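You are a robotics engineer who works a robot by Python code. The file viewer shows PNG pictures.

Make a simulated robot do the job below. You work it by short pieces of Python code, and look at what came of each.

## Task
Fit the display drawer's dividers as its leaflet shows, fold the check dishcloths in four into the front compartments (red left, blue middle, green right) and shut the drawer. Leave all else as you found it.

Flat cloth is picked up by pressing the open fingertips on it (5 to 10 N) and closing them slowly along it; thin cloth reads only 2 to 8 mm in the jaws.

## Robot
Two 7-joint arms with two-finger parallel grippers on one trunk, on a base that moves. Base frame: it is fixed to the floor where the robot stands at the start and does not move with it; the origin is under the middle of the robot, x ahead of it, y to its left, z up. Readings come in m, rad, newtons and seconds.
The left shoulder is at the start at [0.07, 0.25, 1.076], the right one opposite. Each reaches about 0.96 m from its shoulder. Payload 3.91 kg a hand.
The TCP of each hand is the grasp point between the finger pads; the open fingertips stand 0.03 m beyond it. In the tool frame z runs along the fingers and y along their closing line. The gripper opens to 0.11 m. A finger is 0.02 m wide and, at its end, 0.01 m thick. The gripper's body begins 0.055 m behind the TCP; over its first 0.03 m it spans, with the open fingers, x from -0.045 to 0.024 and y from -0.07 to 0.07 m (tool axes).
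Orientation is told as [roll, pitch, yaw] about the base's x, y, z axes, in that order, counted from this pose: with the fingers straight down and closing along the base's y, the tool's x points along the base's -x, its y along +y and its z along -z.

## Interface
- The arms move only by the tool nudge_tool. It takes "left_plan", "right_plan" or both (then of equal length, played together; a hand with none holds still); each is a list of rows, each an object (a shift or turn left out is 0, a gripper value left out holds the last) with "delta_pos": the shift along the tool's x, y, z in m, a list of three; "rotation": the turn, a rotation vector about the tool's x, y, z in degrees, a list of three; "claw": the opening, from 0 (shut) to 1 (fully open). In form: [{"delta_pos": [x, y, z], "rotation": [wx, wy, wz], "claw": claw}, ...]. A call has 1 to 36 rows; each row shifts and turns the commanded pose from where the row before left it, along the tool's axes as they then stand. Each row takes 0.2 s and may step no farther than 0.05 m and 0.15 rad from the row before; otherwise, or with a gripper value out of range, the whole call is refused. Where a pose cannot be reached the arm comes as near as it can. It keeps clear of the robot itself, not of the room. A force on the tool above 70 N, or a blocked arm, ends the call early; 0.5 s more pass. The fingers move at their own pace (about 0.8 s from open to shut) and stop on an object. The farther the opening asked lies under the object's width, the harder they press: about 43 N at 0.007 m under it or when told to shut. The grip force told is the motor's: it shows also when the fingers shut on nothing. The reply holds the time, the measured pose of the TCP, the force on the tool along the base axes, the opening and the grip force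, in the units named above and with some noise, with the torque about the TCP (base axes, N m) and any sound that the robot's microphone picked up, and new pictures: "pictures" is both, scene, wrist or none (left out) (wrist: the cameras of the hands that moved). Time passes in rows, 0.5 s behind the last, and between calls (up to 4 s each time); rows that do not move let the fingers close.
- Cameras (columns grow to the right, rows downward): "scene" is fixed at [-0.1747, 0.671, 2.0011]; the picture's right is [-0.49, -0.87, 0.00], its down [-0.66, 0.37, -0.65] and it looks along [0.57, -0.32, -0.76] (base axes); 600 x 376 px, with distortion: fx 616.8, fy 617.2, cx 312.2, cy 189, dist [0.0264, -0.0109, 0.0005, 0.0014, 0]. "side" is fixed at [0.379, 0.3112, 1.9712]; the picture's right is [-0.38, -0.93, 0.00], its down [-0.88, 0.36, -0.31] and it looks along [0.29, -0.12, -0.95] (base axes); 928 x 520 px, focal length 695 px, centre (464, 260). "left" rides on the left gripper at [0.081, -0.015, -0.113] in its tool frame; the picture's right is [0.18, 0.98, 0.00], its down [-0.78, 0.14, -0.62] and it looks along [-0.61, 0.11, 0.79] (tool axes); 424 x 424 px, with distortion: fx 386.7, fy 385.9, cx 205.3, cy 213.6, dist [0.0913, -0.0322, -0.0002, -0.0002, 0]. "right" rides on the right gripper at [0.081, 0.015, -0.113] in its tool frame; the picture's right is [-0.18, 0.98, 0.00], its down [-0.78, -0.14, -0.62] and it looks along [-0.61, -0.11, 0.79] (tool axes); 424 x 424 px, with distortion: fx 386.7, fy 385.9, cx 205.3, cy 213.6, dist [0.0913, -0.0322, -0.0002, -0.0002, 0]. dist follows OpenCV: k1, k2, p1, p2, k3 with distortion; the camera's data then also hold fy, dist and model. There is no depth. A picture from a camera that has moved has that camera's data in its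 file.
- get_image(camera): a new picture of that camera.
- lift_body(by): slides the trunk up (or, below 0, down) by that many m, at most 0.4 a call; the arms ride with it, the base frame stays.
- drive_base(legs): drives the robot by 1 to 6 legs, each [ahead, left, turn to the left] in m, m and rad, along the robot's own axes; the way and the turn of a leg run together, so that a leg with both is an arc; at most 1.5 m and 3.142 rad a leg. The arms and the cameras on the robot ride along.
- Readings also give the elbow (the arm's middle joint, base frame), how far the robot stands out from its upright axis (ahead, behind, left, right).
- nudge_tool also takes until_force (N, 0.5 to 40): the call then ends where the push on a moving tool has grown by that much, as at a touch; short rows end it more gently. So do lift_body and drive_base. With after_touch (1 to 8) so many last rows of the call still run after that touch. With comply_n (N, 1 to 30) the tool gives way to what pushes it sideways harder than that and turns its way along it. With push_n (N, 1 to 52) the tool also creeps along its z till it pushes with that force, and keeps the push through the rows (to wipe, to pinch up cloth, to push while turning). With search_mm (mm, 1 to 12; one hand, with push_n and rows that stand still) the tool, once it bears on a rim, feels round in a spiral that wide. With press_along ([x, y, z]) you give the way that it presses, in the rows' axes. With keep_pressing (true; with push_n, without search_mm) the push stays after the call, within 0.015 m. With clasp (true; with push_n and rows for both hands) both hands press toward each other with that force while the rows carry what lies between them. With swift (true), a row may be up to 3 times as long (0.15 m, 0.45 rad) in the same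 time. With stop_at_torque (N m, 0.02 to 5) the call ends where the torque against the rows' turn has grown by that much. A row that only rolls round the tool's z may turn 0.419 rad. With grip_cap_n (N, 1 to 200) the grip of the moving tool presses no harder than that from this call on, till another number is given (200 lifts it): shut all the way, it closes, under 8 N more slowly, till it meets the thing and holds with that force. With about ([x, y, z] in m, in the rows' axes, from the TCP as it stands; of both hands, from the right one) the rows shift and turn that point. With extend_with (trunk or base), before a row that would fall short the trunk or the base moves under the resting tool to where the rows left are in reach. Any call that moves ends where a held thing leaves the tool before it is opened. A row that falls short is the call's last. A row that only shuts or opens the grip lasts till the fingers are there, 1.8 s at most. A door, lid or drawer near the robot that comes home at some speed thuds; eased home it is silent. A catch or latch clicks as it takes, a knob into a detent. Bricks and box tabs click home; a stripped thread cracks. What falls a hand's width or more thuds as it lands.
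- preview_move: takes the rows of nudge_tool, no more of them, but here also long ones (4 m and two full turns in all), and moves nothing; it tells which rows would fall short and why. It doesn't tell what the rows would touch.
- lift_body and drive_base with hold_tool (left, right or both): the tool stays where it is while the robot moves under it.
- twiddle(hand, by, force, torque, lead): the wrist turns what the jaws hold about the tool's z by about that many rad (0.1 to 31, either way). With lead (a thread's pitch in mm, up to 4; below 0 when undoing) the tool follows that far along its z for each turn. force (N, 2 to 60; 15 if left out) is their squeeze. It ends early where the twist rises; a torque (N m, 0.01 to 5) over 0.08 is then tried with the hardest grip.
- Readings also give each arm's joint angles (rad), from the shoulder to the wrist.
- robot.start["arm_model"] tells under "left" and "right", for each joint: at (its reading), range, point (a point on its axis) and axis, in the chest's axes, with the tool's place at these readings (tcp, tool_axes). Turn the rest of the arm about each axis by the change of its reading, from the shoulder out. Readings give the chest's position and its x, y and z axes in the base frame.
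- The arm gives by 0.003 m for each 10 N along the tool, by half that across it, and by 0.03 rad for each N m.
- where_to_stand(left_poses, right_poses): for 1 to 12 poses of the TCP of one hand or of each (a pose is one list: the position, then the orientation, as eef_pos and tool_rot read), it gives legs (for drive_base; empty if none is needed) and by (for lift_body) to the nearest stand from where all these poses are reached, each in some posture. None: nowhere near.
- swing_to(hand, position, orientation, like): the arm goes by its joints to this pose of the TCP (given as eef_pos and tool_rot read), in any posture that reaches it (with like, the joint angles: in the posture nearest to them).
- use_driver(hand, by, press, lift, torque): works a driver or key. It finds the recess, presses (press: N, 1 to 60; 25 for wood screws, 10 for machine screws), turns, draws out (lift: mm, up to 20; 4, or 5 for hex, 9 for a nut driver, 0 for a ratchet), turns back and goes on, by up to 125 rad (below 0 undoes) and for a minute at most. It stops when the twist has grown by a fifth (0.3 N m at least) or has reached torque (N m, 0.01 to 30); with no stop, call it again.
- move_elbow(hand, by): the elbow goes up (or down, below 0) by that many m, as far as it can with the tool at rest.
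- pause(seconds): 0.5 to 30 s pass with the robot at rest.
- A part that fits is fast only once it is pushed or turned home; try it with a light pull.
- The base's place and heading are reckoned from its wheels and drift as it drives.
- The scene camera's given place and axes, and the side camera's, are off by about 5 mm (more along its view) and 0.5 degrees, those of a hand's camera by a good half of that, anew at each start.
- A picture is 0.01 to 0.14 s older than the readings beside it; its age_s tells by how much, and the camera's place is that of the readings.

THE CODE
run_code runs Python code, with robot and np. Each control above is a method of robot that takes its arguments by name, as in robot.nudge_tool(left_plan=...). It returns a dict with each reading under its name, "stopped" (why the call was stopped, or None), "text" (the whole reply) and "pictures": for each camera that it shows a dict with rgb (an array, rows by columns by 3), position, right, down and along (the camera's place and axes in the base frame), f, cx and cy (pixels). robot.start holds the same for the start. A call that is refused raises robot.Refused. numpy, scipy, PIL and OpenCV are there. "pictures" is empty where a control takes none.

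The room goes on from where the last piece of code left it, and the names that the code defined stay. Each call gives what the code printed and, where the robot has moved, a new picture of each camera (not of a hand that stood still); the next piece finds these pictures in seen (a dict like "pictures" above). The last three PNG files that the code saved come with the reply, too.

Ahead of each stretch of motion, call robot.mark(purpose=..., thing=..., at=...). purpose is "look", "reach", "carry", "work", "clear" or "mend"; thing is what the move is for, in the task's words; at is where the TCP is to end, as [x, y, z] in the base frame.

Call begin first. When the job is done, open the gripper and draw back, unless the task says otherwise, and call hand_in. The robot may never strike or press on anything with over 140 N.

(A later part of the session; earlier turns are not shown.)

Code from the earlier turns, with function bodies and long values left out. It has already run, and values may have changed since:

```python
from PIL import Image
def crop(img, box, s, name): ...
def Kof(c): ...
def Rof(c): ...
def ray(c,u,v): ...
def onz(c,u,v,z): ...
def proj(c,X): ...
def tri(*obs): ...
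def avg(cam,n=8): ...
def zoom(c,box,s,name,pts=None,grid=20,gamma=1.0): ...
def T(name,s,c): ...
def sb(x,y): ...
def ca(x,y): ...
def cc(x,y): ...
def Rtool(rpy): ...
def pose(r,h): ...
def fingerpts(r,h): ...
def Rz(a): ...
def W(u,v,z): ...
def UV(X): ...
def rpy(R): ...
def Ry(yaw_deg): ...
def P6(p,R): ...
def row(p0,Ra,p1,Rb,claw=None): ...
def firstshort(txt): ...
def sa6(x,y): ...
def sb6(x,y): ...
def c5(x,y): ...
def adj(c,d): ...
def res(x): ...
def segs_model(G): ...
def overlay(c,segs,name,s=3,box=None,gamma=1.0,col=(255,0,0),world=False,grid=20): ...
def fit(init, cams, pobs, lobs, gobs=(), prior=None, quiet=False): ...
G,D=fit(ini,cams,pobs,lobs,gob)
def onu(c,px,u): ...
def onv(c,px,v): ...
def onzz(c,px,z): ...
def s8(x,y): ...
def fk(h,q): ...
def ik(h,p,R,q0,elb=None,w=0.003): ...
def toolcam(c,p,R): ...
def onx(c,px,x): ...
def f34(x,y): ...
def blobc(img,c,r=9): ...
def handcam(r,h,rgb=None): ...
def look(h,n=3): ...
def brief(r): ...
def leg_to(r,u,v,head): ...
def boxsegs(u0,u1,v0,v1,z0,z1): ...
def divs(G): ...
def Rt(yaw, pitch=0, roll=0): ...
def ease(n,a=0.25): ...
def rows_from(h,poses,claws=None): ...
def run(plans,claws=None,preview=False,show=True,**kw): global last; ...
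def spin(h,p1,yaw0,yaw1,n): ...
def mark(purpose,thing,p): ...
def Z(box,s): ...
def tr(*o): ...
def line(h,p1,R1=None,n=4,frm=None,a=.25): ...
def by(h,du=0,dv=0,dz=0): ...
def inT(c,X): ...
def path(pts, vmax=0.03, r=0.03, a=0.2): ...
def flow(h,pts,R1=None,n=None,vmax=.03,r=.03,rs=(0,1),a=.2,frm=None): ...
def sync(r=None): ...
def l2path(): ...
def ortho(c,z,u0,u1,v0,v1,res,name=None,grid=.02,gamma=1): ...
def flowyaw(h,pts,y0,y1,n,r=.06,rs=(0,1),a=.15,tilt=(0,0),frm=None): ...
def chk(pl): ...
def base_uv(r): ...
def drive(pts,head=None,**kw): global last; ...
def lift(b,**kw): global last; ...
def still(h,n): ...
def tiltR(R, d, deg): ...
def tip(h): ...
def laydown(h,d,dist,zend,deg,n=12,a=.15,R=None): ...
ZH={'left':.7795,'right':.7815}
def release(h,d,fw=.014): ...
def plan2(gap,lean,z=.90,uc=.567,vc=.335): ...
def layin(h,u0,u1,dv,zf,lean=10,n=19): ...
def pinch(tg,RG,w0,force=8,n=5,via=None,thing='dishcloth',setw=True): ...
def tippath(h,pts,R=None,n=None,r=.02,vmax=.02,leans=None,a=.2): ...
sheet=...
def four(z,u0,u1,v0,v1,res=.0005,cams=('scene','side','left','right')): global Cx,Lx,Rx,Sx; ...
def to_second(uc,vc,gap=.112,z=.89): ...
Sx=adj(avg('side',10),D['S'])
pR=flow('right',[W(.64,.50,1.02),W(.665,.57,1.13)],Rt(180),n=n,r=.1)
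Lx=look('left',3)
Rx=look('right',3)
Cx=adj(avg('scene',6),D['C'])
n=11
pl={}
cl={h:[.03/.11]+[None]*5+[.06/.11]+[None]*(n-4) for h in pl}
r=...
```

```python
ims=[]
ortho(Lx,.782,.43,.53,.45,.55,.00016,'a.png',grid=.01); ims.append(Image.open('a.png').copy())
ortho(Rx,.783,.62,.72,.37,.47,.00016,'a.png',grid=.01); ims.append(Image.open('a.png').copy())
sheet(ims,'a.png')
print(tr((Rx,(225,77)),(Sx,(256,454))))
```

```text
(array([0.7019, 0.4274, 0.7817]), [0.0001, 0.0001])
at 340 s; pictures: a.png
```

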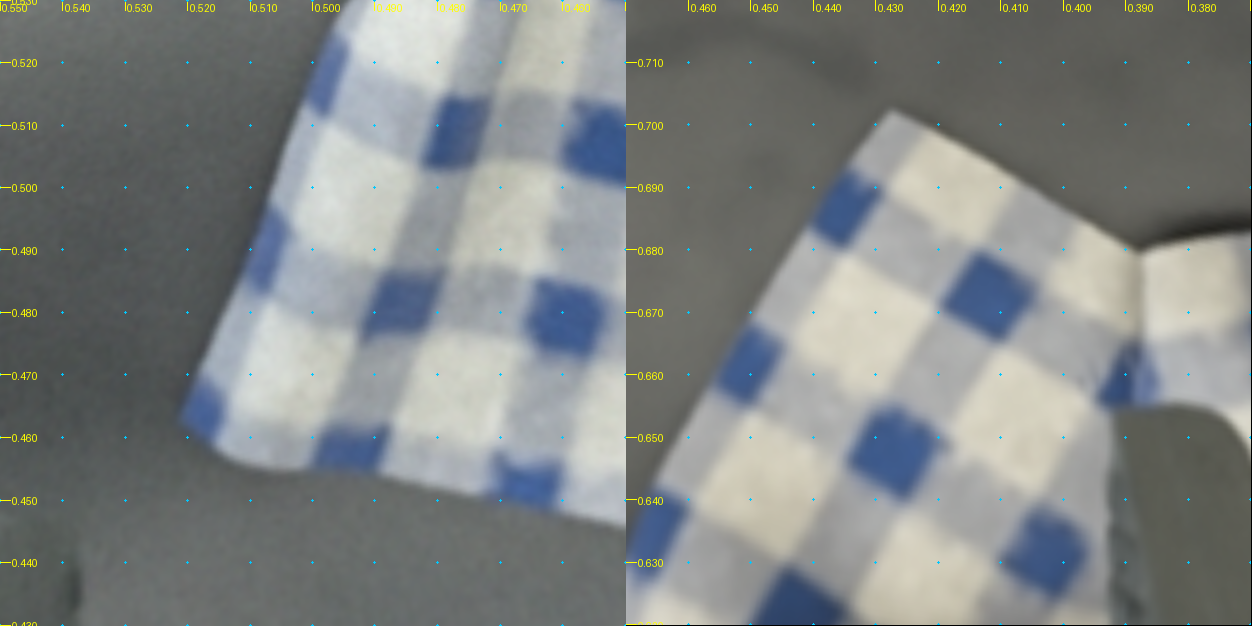

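```python
sync(); n=11
tg={'left':W(.469,.494,.8165),'right':W(.678,.4145,.8185)}
via={'left':flowyaw('left',[tg['left']+[0,0,.05],tg['left']],-180,-105,n,r=.04,rs=(0,.9)),'right':flowyaw('right',[tg['right']+[0,0,.05],tg['right']],180,238,n,r=.04,rs=(0,.9))}
chk(via); r=run(via,preview=True)
```

```text
left 11 max step 0.0185 8.82 (8.59)
right 11 max step 0.0162 6.87 (8.59)
every row is in reach
at 340 s; pictures: scene, side
```

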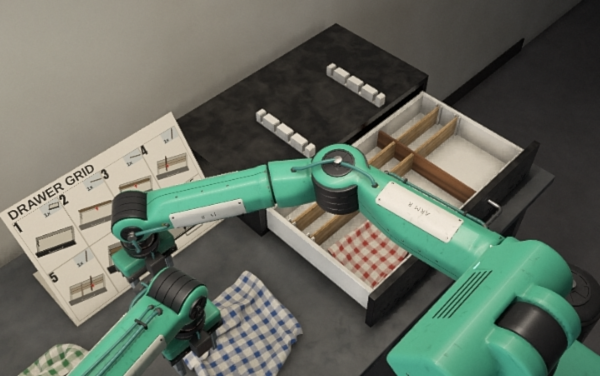

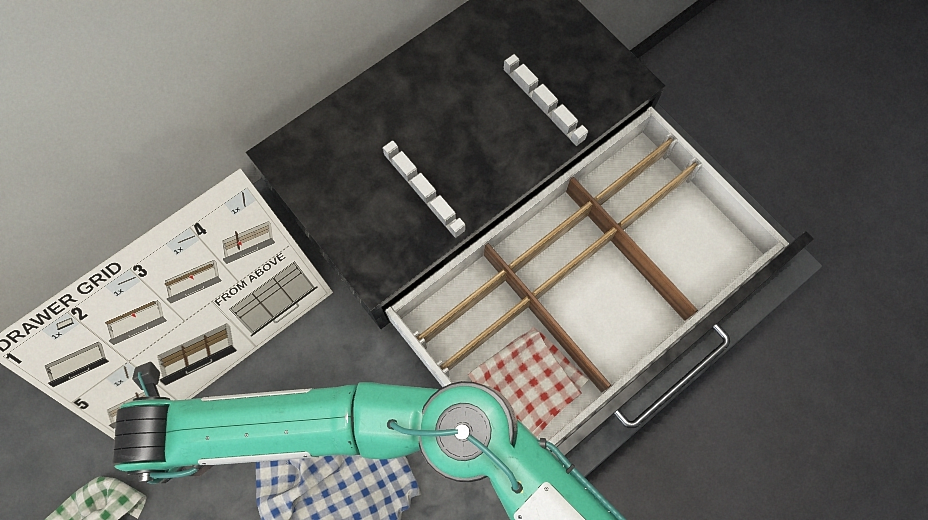

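```python
sync(); n=12
via={'left':flowyaw('left',[tg['left']+[0,0,.05],tg['left']],-180,-105,n,r=.04,rs=(0,.9)),'right':flowyaw('right',[tg['right']+[0,0,.05],tg['right']],180,238,n,r=.04,rs=(0,.9))}
r=pinch(tg,None,.034,force=8,via=via,thing='blue dishcloth')
```

```text
t 350.7 stopped None
left uvz [0.4689 0.494  0.8091] rpy [   0.11    0.   -105.14] F [ 0.4 -0.4  9.8] T [ 0.07 -0.11  0.  ] w 0.0022 g 42.9 q [ 1.22  0.64 -1.72  1.99  1.15 -1.36 -0.43]
right uvz [0.6774 0.4138 0.8118] rpy [  -0.23    0.23 -121.69] F [-0.2  1.1  7.8] T [ 0.1  -0.04 -0.01] w 0.0022 g 43.0 q [ 1.38  0.05 -1.82  1.04 -1.61  1.24  0.02]
{"left joints allow a turn about the tool's z of": [2.618, -4.014], "right joints allow a turn about the tool's z of": [2.967, -2.967]}
at 351 s; pictures: scene, right, left, side
```

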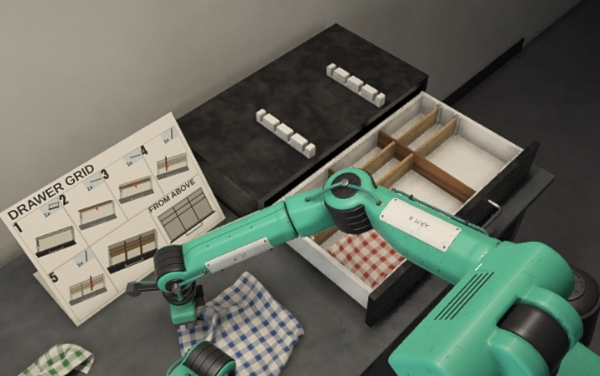

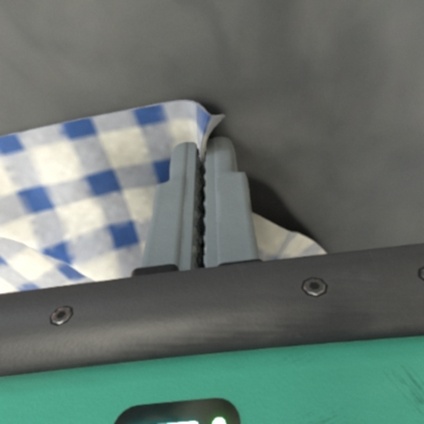

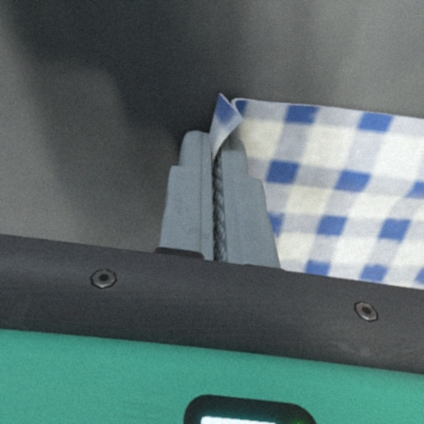

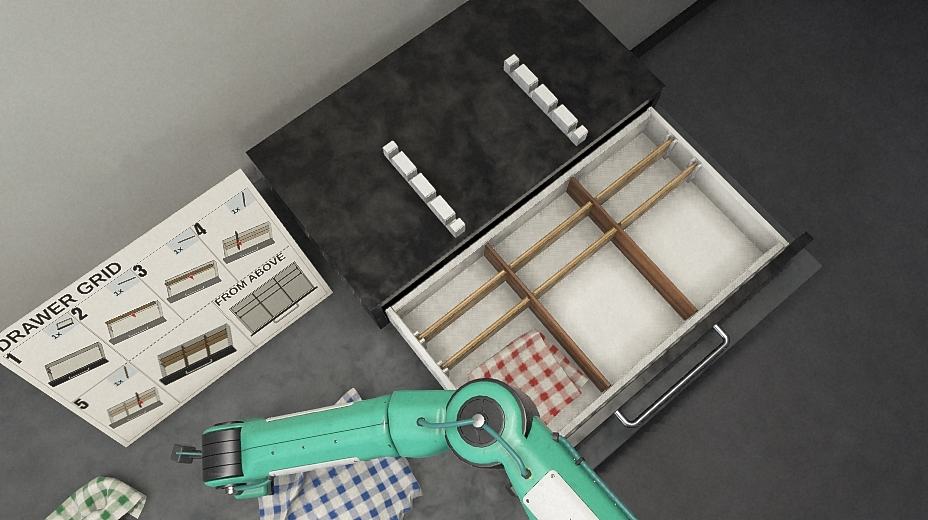

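```python
sync(); n=18
pl={'left':flowyaw('left',[W(.455,.43,.93),W(.44,.26,1.115)],-105,-90,n,r=.1,rs=(.05,.7)),'right':flowyaw('right',[W(.688,.39,.932),W(.693,.26,1.117)],238,270,n,r=.1,rs=(.05,.7))}
chk(pl); print(np.round([np.linalg.norm(a[0]+.03*a[1][:,2]-b[0]-.03*b[1][:,2]) for a,b in zip(pl['left'],pl['right'])],3))
r=run(pl,preview=True)
if 'every row is in reach' in r['text']:
    mark('mend','blue dishcloth',pl['left'][-1][0]); r=run(pl)
    Cx=adj(avg('scene',6),D['C']); zoom(Cx,(190,160,370,350),5,'a.png',grid=20,gamma=.75)
```

```text
left 18 max step 0.0251 1.51 (8.59)
right 18 max step 0.0224 3.15 (8.59)
[0.224 0.225 0.226 0.229 0.231 0.233 0.235 0.237 0.239 0.241 0.243 0.244 0.246 0.248 0.25  0.251 0.253 0.253]
every row is in reach
t 354.6 stopped None
left uvz [0.4448 0.2586 1.1115] rpy [  0.8    0.17 -89.72] F [17.4  0.5  0. ] T [ 0.   -0.52 -0.04] w 0.0022 g 42.9 q [ 1.68  0.05 -1.41  1.78  1.69 -1.72  0.17]
right uvz [0.6884 0.2615 1.115 ] rpy [ -1.32  -0.52 -89.84] F [-17.6  -0.7   0. ] T [ 0.01  0.48 -0.03] w 0.0022 g 42.7 q [ 1.79  0.42 -1.65  1.34 -1.37  1.65 -0.64]
{"left joints allow a turn about the tool's z of": [3.142, -3.491], "right joints allow a turn about the tool's z of": [3.665, -2.269]}
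at 358 s; pictures: scene, right, left, side, a.png
```

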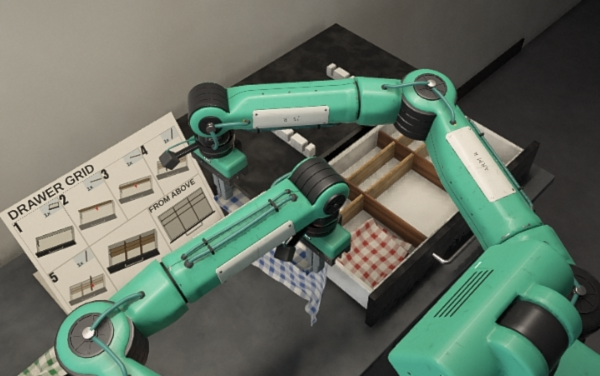

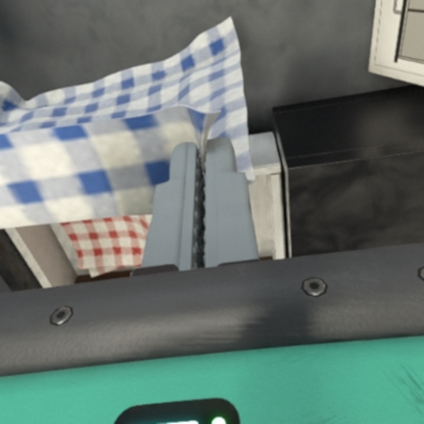

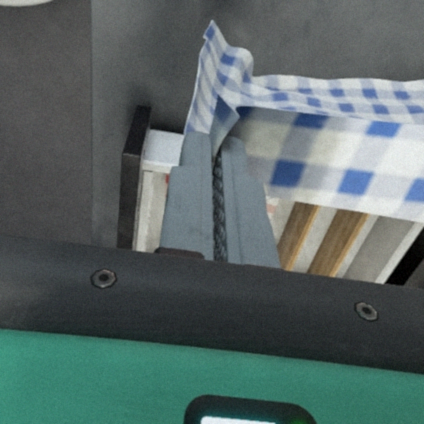

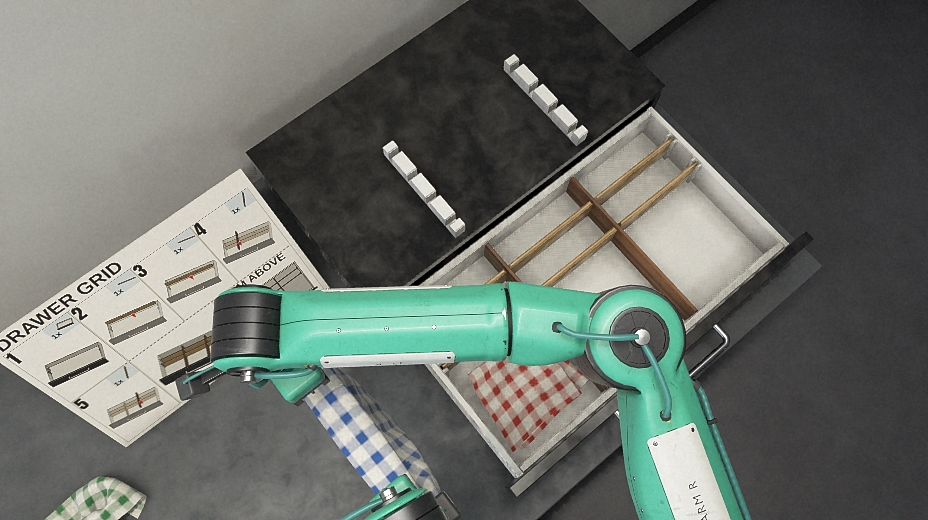

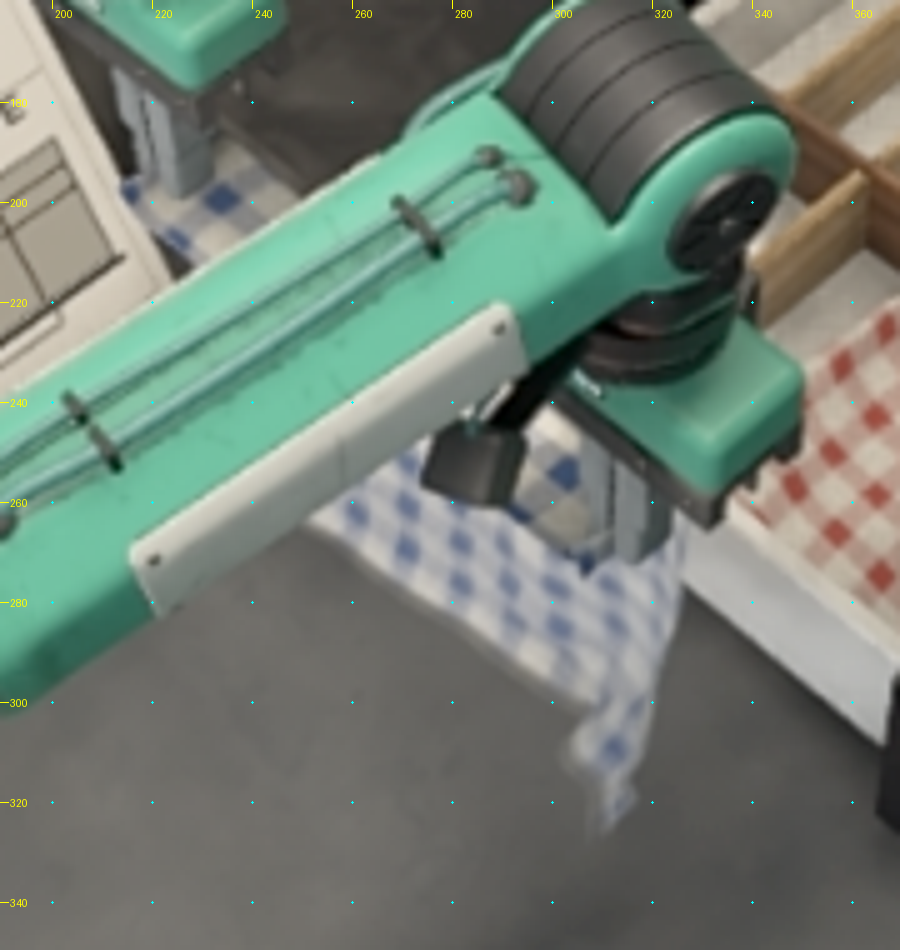

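```python
n=22; pl={}
for h,u in(('left',.447),('right',.687)):
    t0=tip(h); pts=[t0,W(u,.24,1.05),W(u,.30,1.008),W(u,.535,ZH[h]+.011)]
    q,s,_=path(pts,r=.025); Ra=Rt(-90); out=[]
    for e in ease(n,.12):
        t=np.array([np.interp(e*s[-1],s,q[:,k]) for k in range(3)]); Rn=tiltR(Ra,(0,1),15*min(1,e*1.3)); out.append((t-.03*Rn[:,2],Rn))
    pl[h]=out
chk(pl); r=run(pl,preview=True)
if 'every row is in reach' in r['text']:
    mark('mend','blue dishcloth',pl['left'][-1][0]); r=run(pl)
    four(.783,.36,.78,.20,.62,res=.0007)
```

```text
left 22 max step 0.0223 1.0 (8.59)
right 22 max step 0.0223 1.0 (8.59)
right hand would fall short: row 19, 20, 21, 22 (row 19: joint 2 at its end (1 is at the shoulder); short by 0.009 m and 0.0 rad; no clear posture reaches the last pose from here; it does with the base 0.071 m ahead and 0.071 to the left; it does with the tool turned by [0.454, -0.244, 0.105] rad about the base axes; with extend_with the robot looks for a place from which the rows are in reach)
at 358 s; pictures: scene, side
```

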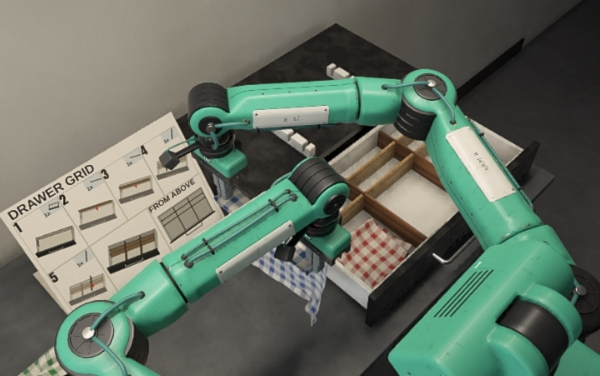

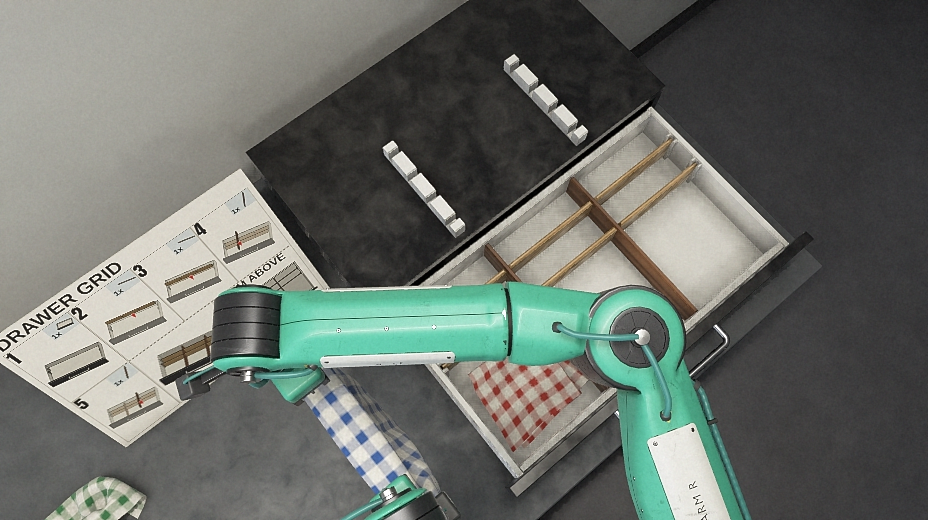

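```python
n=22; pl={}
for h,u in(('left',.447),('right',.687)):
    t0=tip(h); pts=[t0,W(u,.235,1.05),W(u,.295,1.008),W(u,.525,ZH[h]+.009)]
    q,s,_=path(pts,r=.025); Ra=Rt(-90); out=[]
    for e in ease(n,.12):
        t=np.array([np.interp(e*s[-1],s,q[:,k]) for k in range(3)]); out.append((t-.03*Ra[:,2],Ra))
    pl[h]=out
chk(pl); r=run(pl,preview=True)
if 'every row is in reach' in r['text']:
    mark('mend','blue dishcloth',pl['left'][-1][0]); r=run(pl)
    four(.783,.36,.78,.20,.62,res=.0007)
```

```text
left 22 max step 0.0218 0.0 (8.59)
right 22 max step 0.0218 0.0 (8.59)
every row is in reach
t 363.1 stopped None
left uvz [0.4486 0.5242 0.8163] rpy [  0.    -0.11 -90.01] F [ 2.8 -0.2  0.2] T [ 0.03 -0.15 -0.04] w 0.0022 g 42.7 q [ 1.27  0.73 -1.79  2.08  1.15 -1.33 -0.15]
right uvz [0.6876 0.5257 0.8157] rpy [ -0.29  -0.46 -90.18] F [-3.5 -0.6  0. ] T [ 0.07  0.03 -0.04] w 0.0022 g 42.8 q [ 1.33 -0.29 -1.79  0.58 -1.58  1.3  -0.66]
{"left joints allow a turn about the tool's z of": [2.967, -3.316], "right joints allow a turn about the tool's z of": [3.665, -2.269]}
at 363 s; pictures: scene, right, left, side, a.png
```

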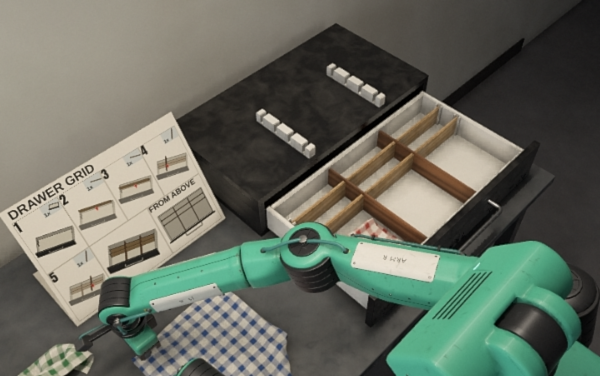

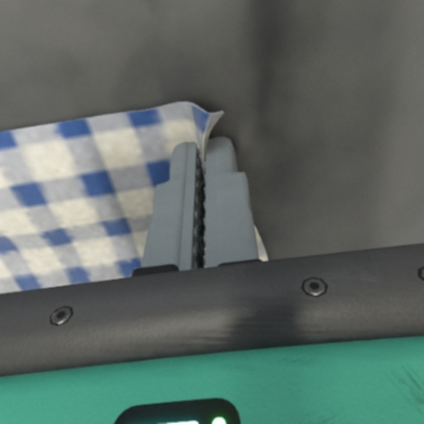

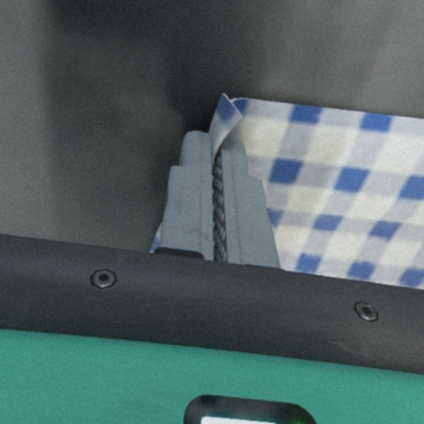

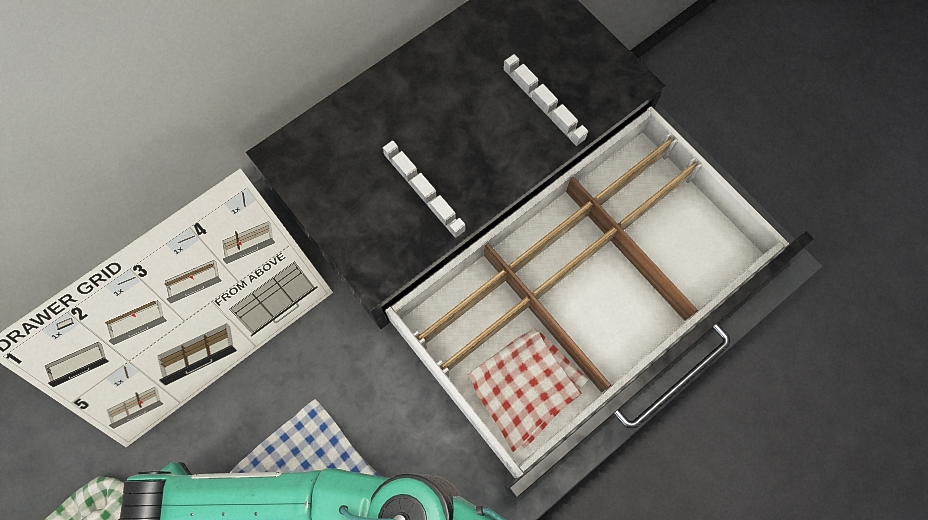

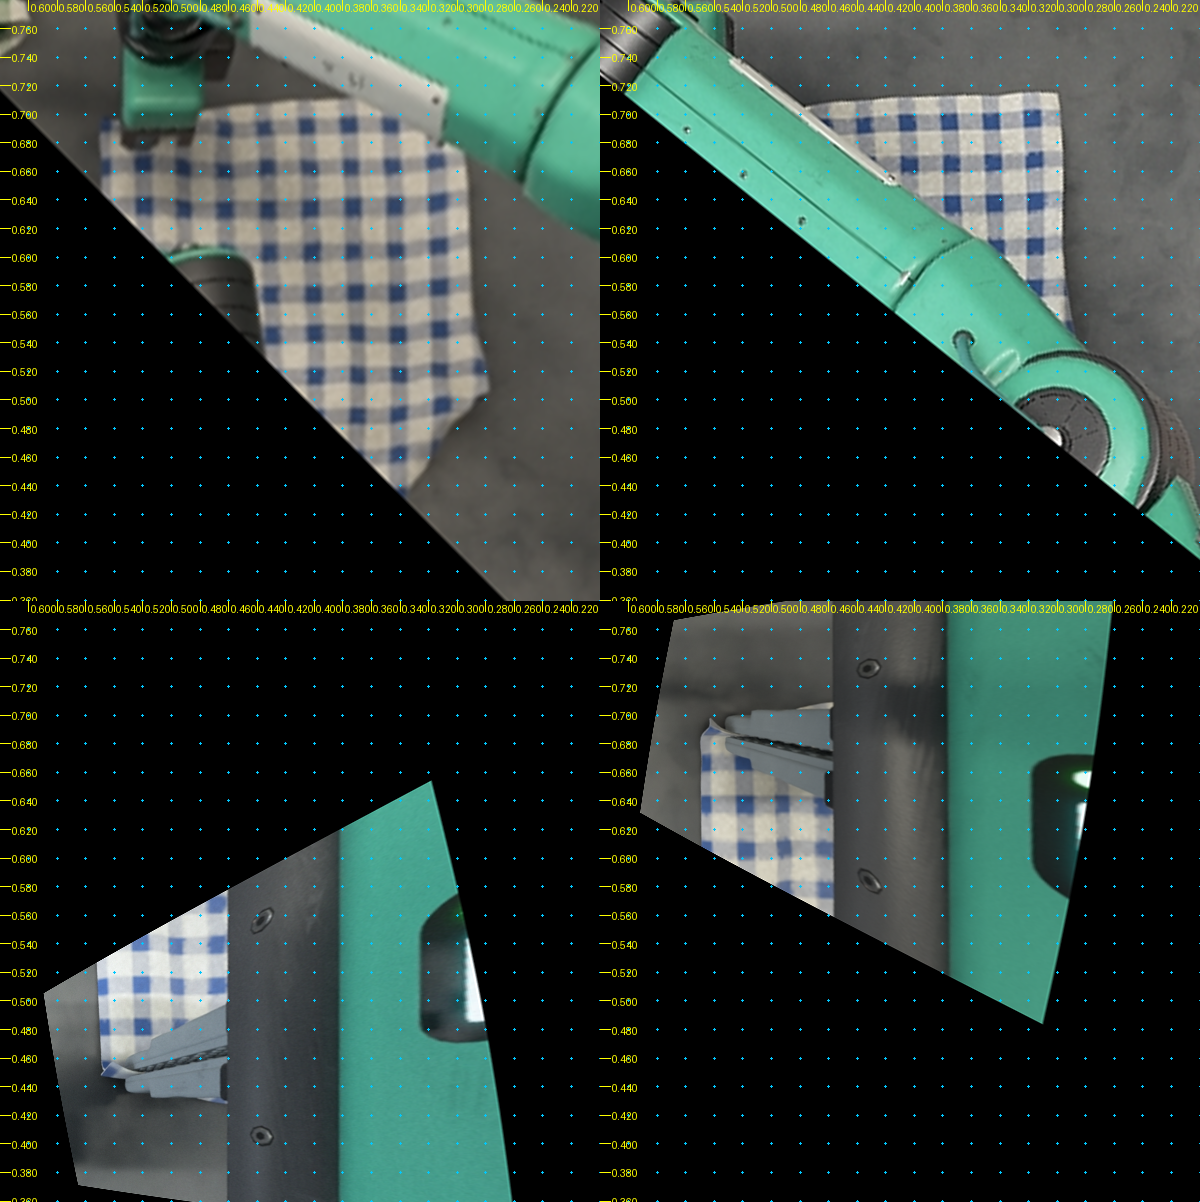

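```python
Cx=adj(avg('scene',12),D['C']); Sx=adj(avg('side',12),D['S'])
ims=[]
for c in (Cx,Sx):
    ortho(c,.782,.41,.74,.24,.58,.00045,'a.png',grid=.02,gamma=.8); ims.append(Image.open('a.png').copy())
sheet(ims,'a.png')
zoom(Sx,(270,390,390,485),9,'b.png',grid=10,gamma=.9)
zoom(Cx,(215,285,305,376),10,'c.png',grid=10,gamma=.7)
```

```text
at 363 s; pictures: a.png, b.png, c.png
```

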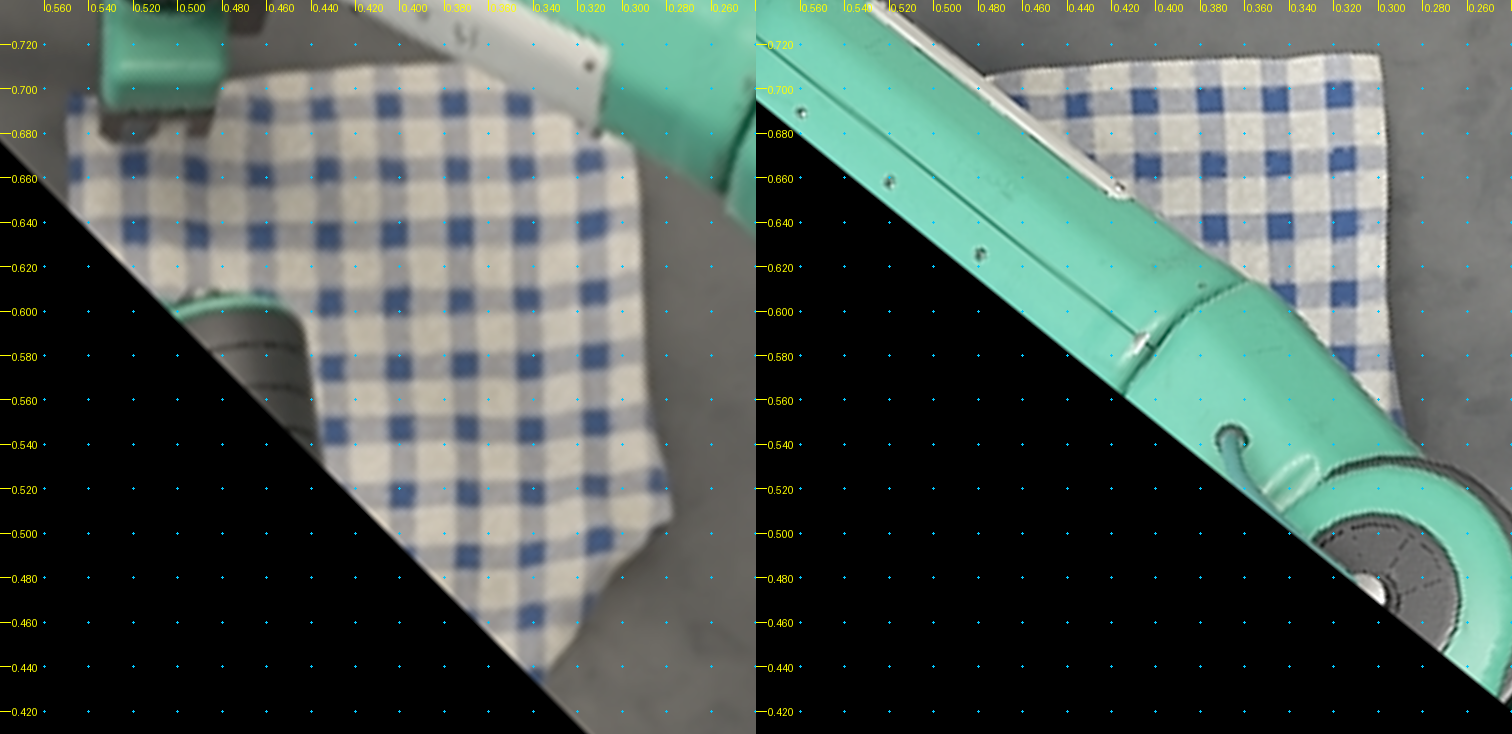

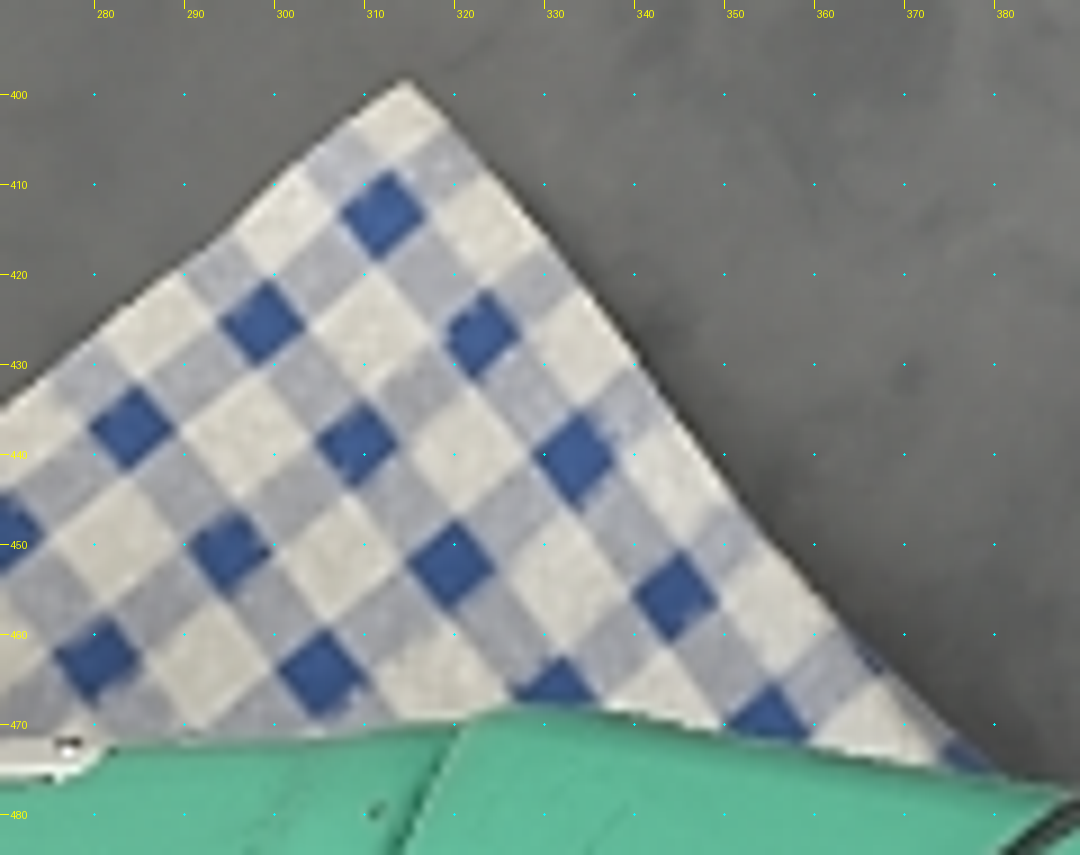

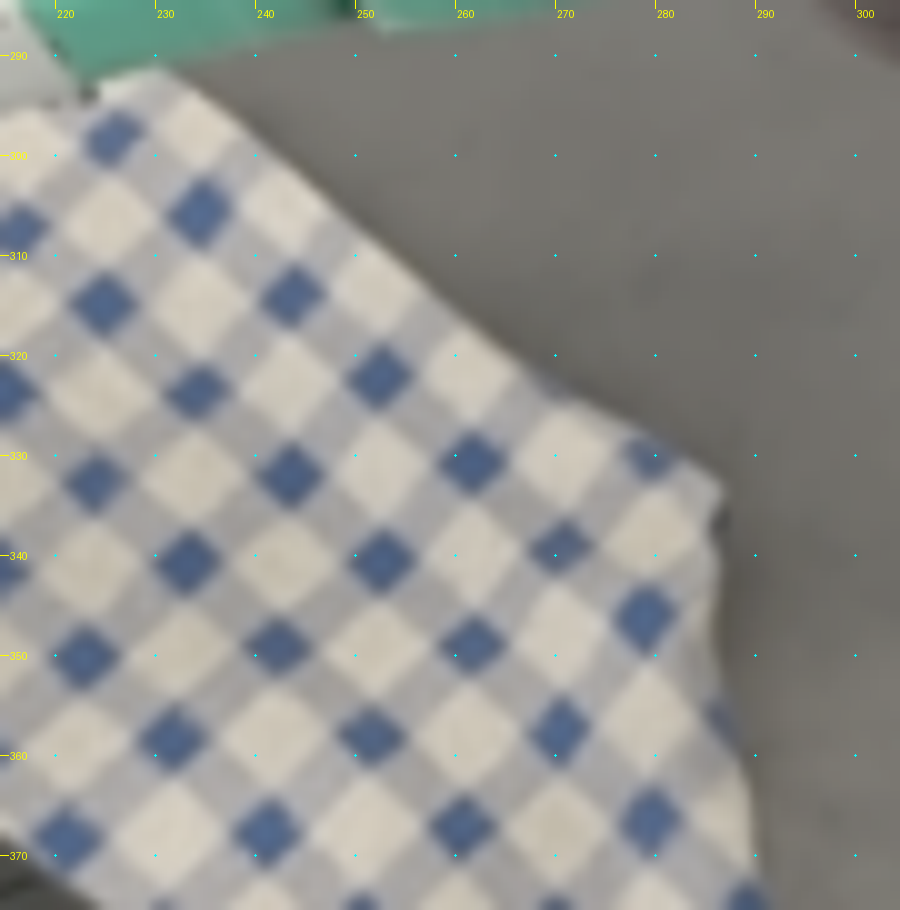

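```python
n=15; pl={}
for h,u in(('left',.448),('right',.687)):
    pl[h]=flow(h,[W(u,.47,.92),W(u,.44,1.125)],Rt(-90),n=n,r=.1)
chk(pl); r=run(pl,preview=True)
if 'every row is in reach' in r['text']:
    mark('mend','blue dishcloth',pl['left'][-1][0]); r=run(pl)
    Lx=look('left',8); Rx=look('right',8); Cx=adj(avg('scene',8),D['C']); Sx=adj(avg('side',6),D['S'])
    zoom(Lx,(150,0,424,150),5,'a.png',grid=20); zoom(Rx,(0,0,280,150),5,'b.png',grid=20)
    zoom(Cx,(120,240,280,376),6,'c.png',grid=20,gamma=.7)
```

```text
left 15 max step 0.0263 0.0 (8.59)
right 15 max step 0.0262 0.0 (8.59)
every row is in reach
t 366.5 stopped None
left uvz [0.4487 0.4396 1.1222] rpy [  0.11   0.   -90.12] F [4.7 0.3 0. ] T [-0.02 -0.19 -0.03] w 0.0022 g 43.3 q [ 1.73  0.52 -1.42  2.09  1.8  -1.7   0.01]
right uvz [0.6867 0.4434 1.1203] rpy [ -0.4   -0.29 -90.3 ] F [-5.3 -0.3 -0.2] T [ 0.01  0.09 -0.05] w 0.0022 g 43.3 q [ 1.76  0.02 -1.59  1.04 -1.4   1.66 -0.53]
{"left joints allow a turn about the tool's z of": [2.967, -3.665], "right joints allow a turn about the tool's z of": [3.665, -2.443]}
at 370 s; pictures: scene, right, left, side, a.png, b.png, c.png
```

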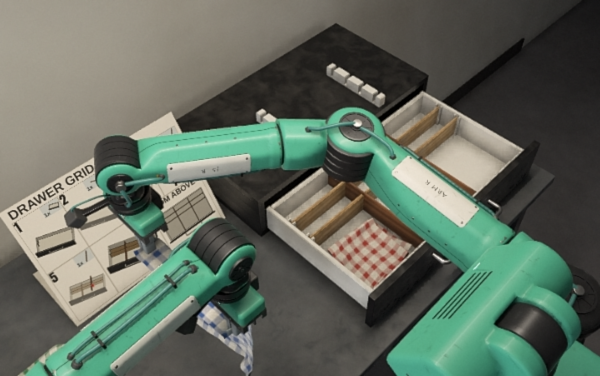

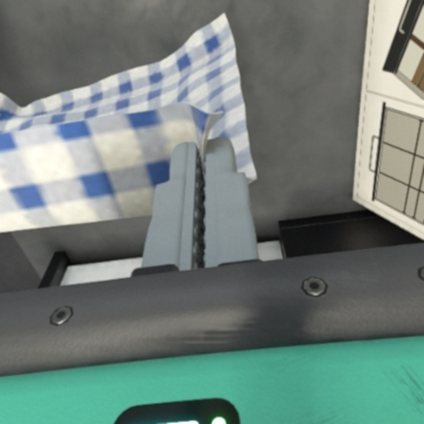

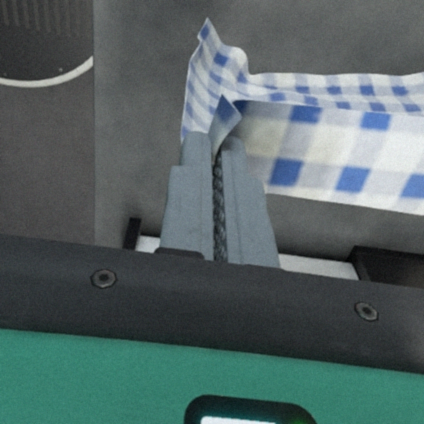

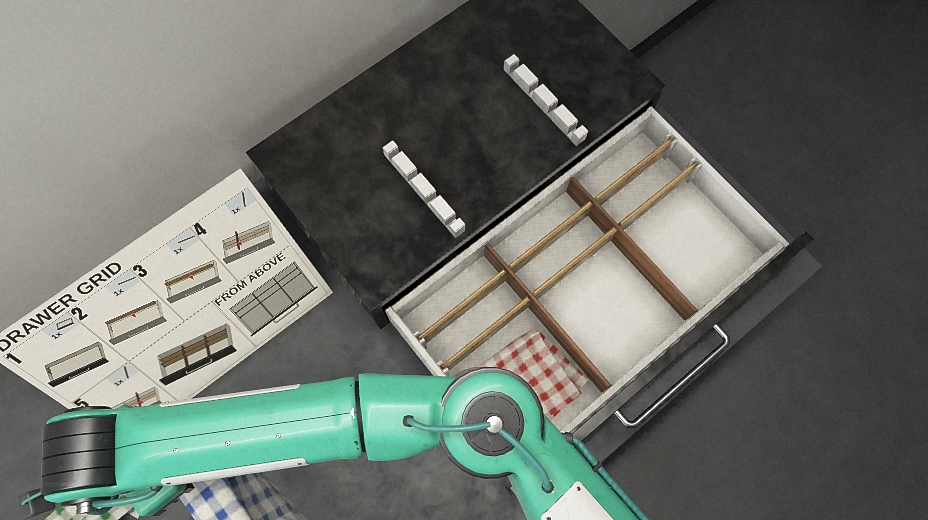

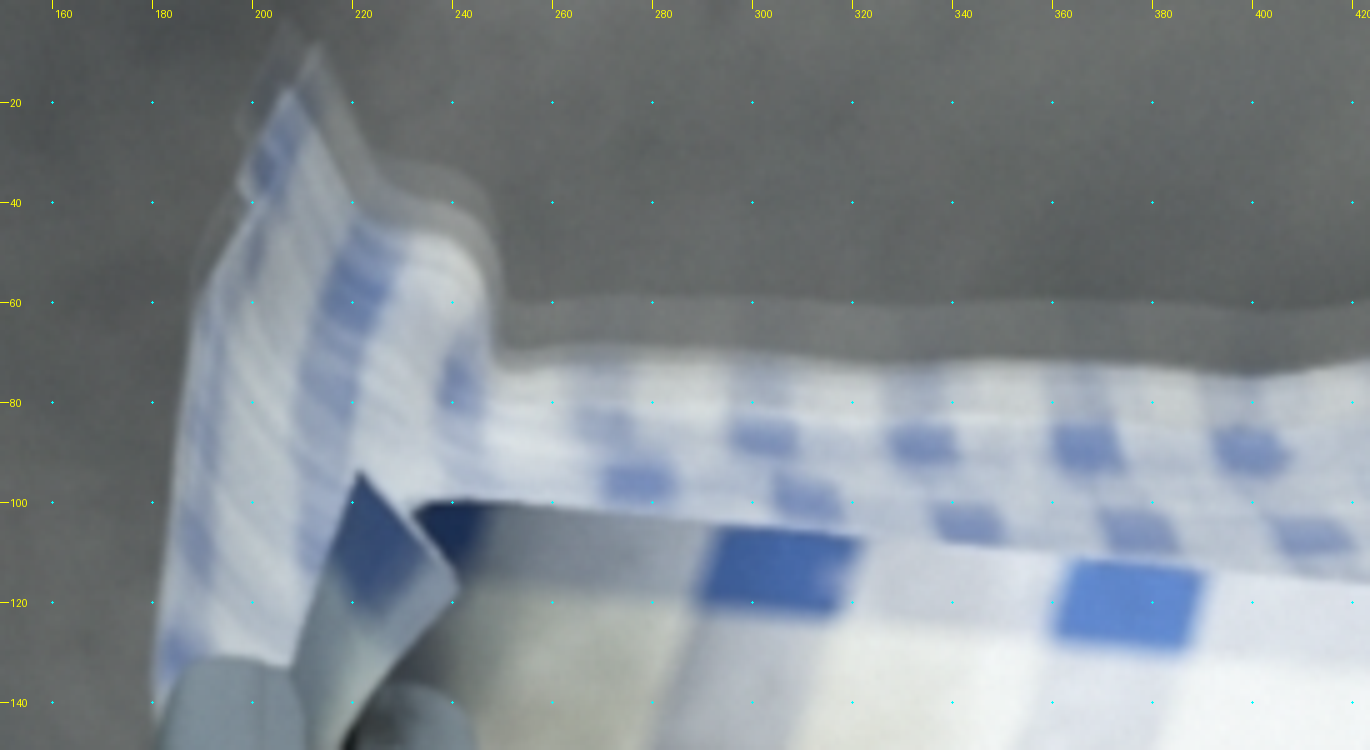

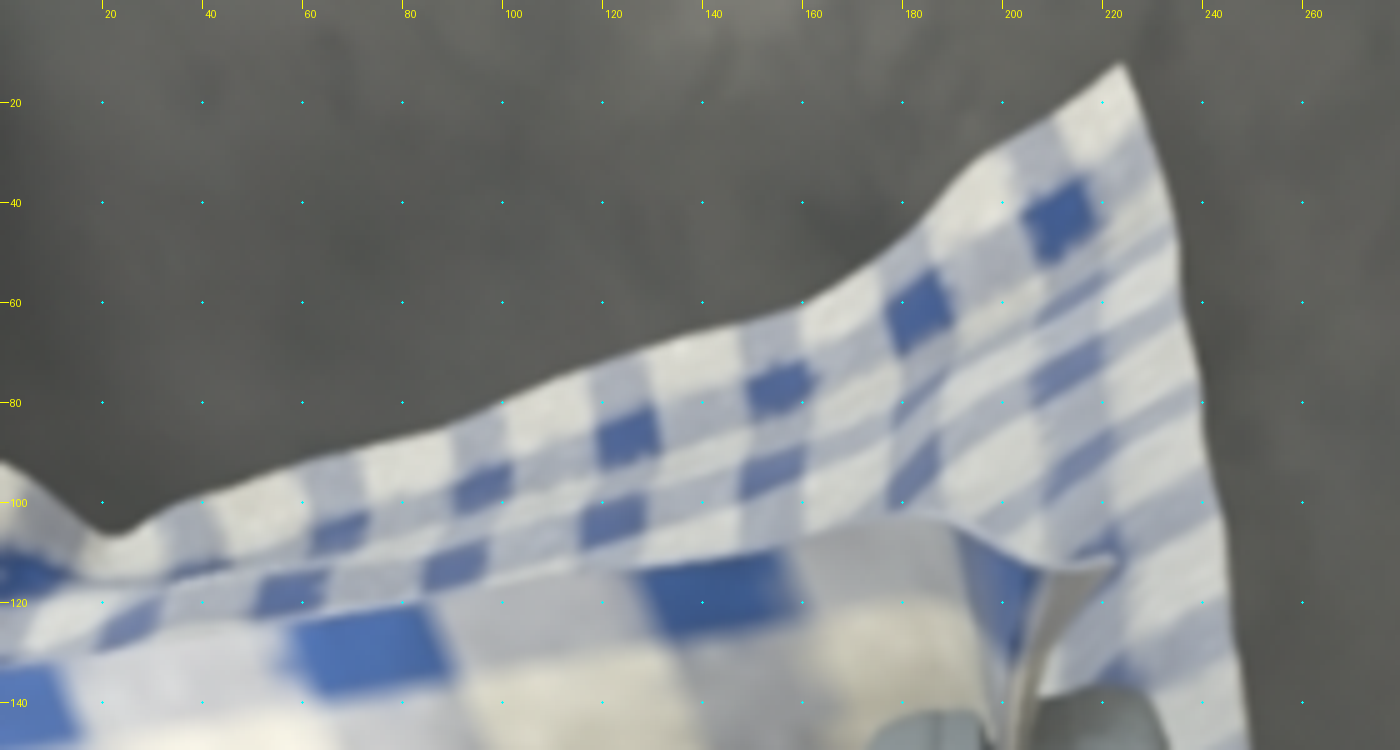

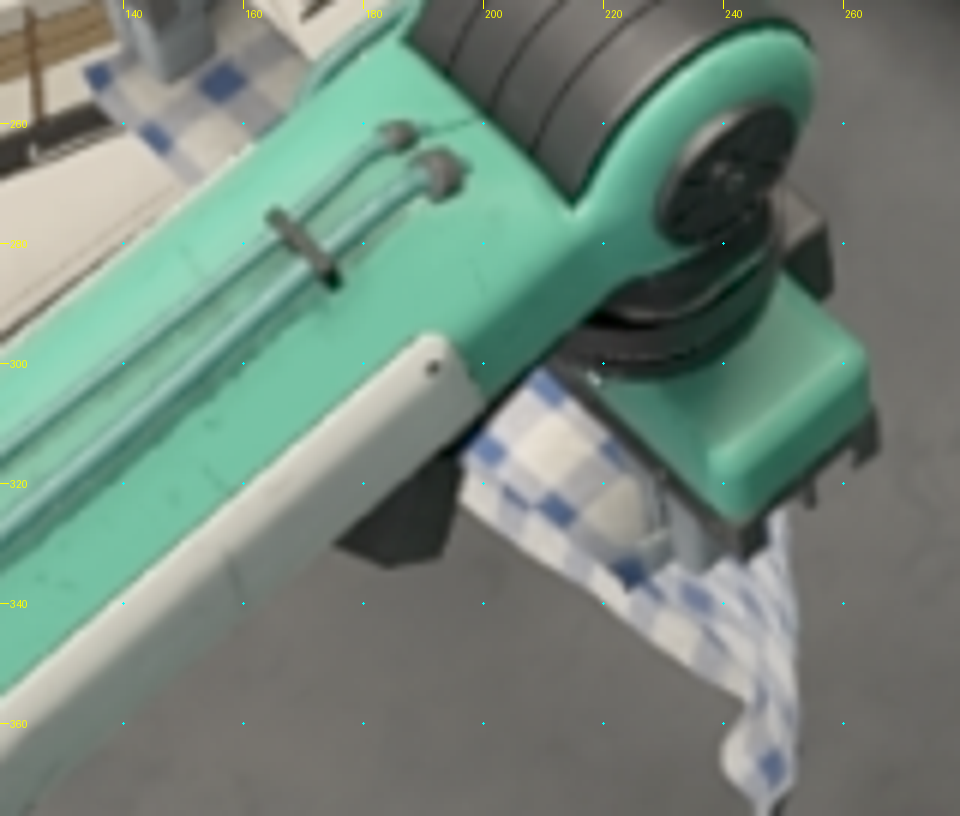

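```python
n=13; pl={}
for h,u in(('left',.449),('right',.686)):
    pl[h]=tippath(h,[W(u,.44,1.05),W(u,.275,.893)],Rt(-90),n=n,r=.03)
chk(pl); r=run(pl,preview=True)
if 'every row is in reach' in r['text']:
    mark('work','blue dishcloth',pl['left'][-1][0]); r=run(pl)
    four(.783,.38,.76,.18,.56,res=.00062)
```

```text
left 13 max step 0.0255 0.0 (8.59)
right 13 max step 0.0255 0.0 (8.59)
every row is in reach
t 373.5 stopped None
left uvz [0.4488 0.2729 0.9198] rpy [  0.     0.11 -90.12] F [ 1.5 -0.2  0.4] T [ 0.03 -0.09 -0.03] w 0.0022 g 43.0 q [ 1.44  0.09 -1.68  1.8   1.42 -1.48  0.14]
right uvz [0.6854 0.2743 0.9198] rpy [ -0.11  -0.29 -90.18] F [-2.  -0.   0.1] T [-0.    0.02 -0.04] w 0.0022 g 43.2 q [ 1.54  0.4  -1.75  1.37 -1.57  1.38 -0.58]
{"left joints allow a turn about the tool's z of": [3.142, -2.967], "right joints allow a turn about the tool's z of": [3.491, -2.269]}
at 374 s; pictures: scene, right, left, side, a.png
```

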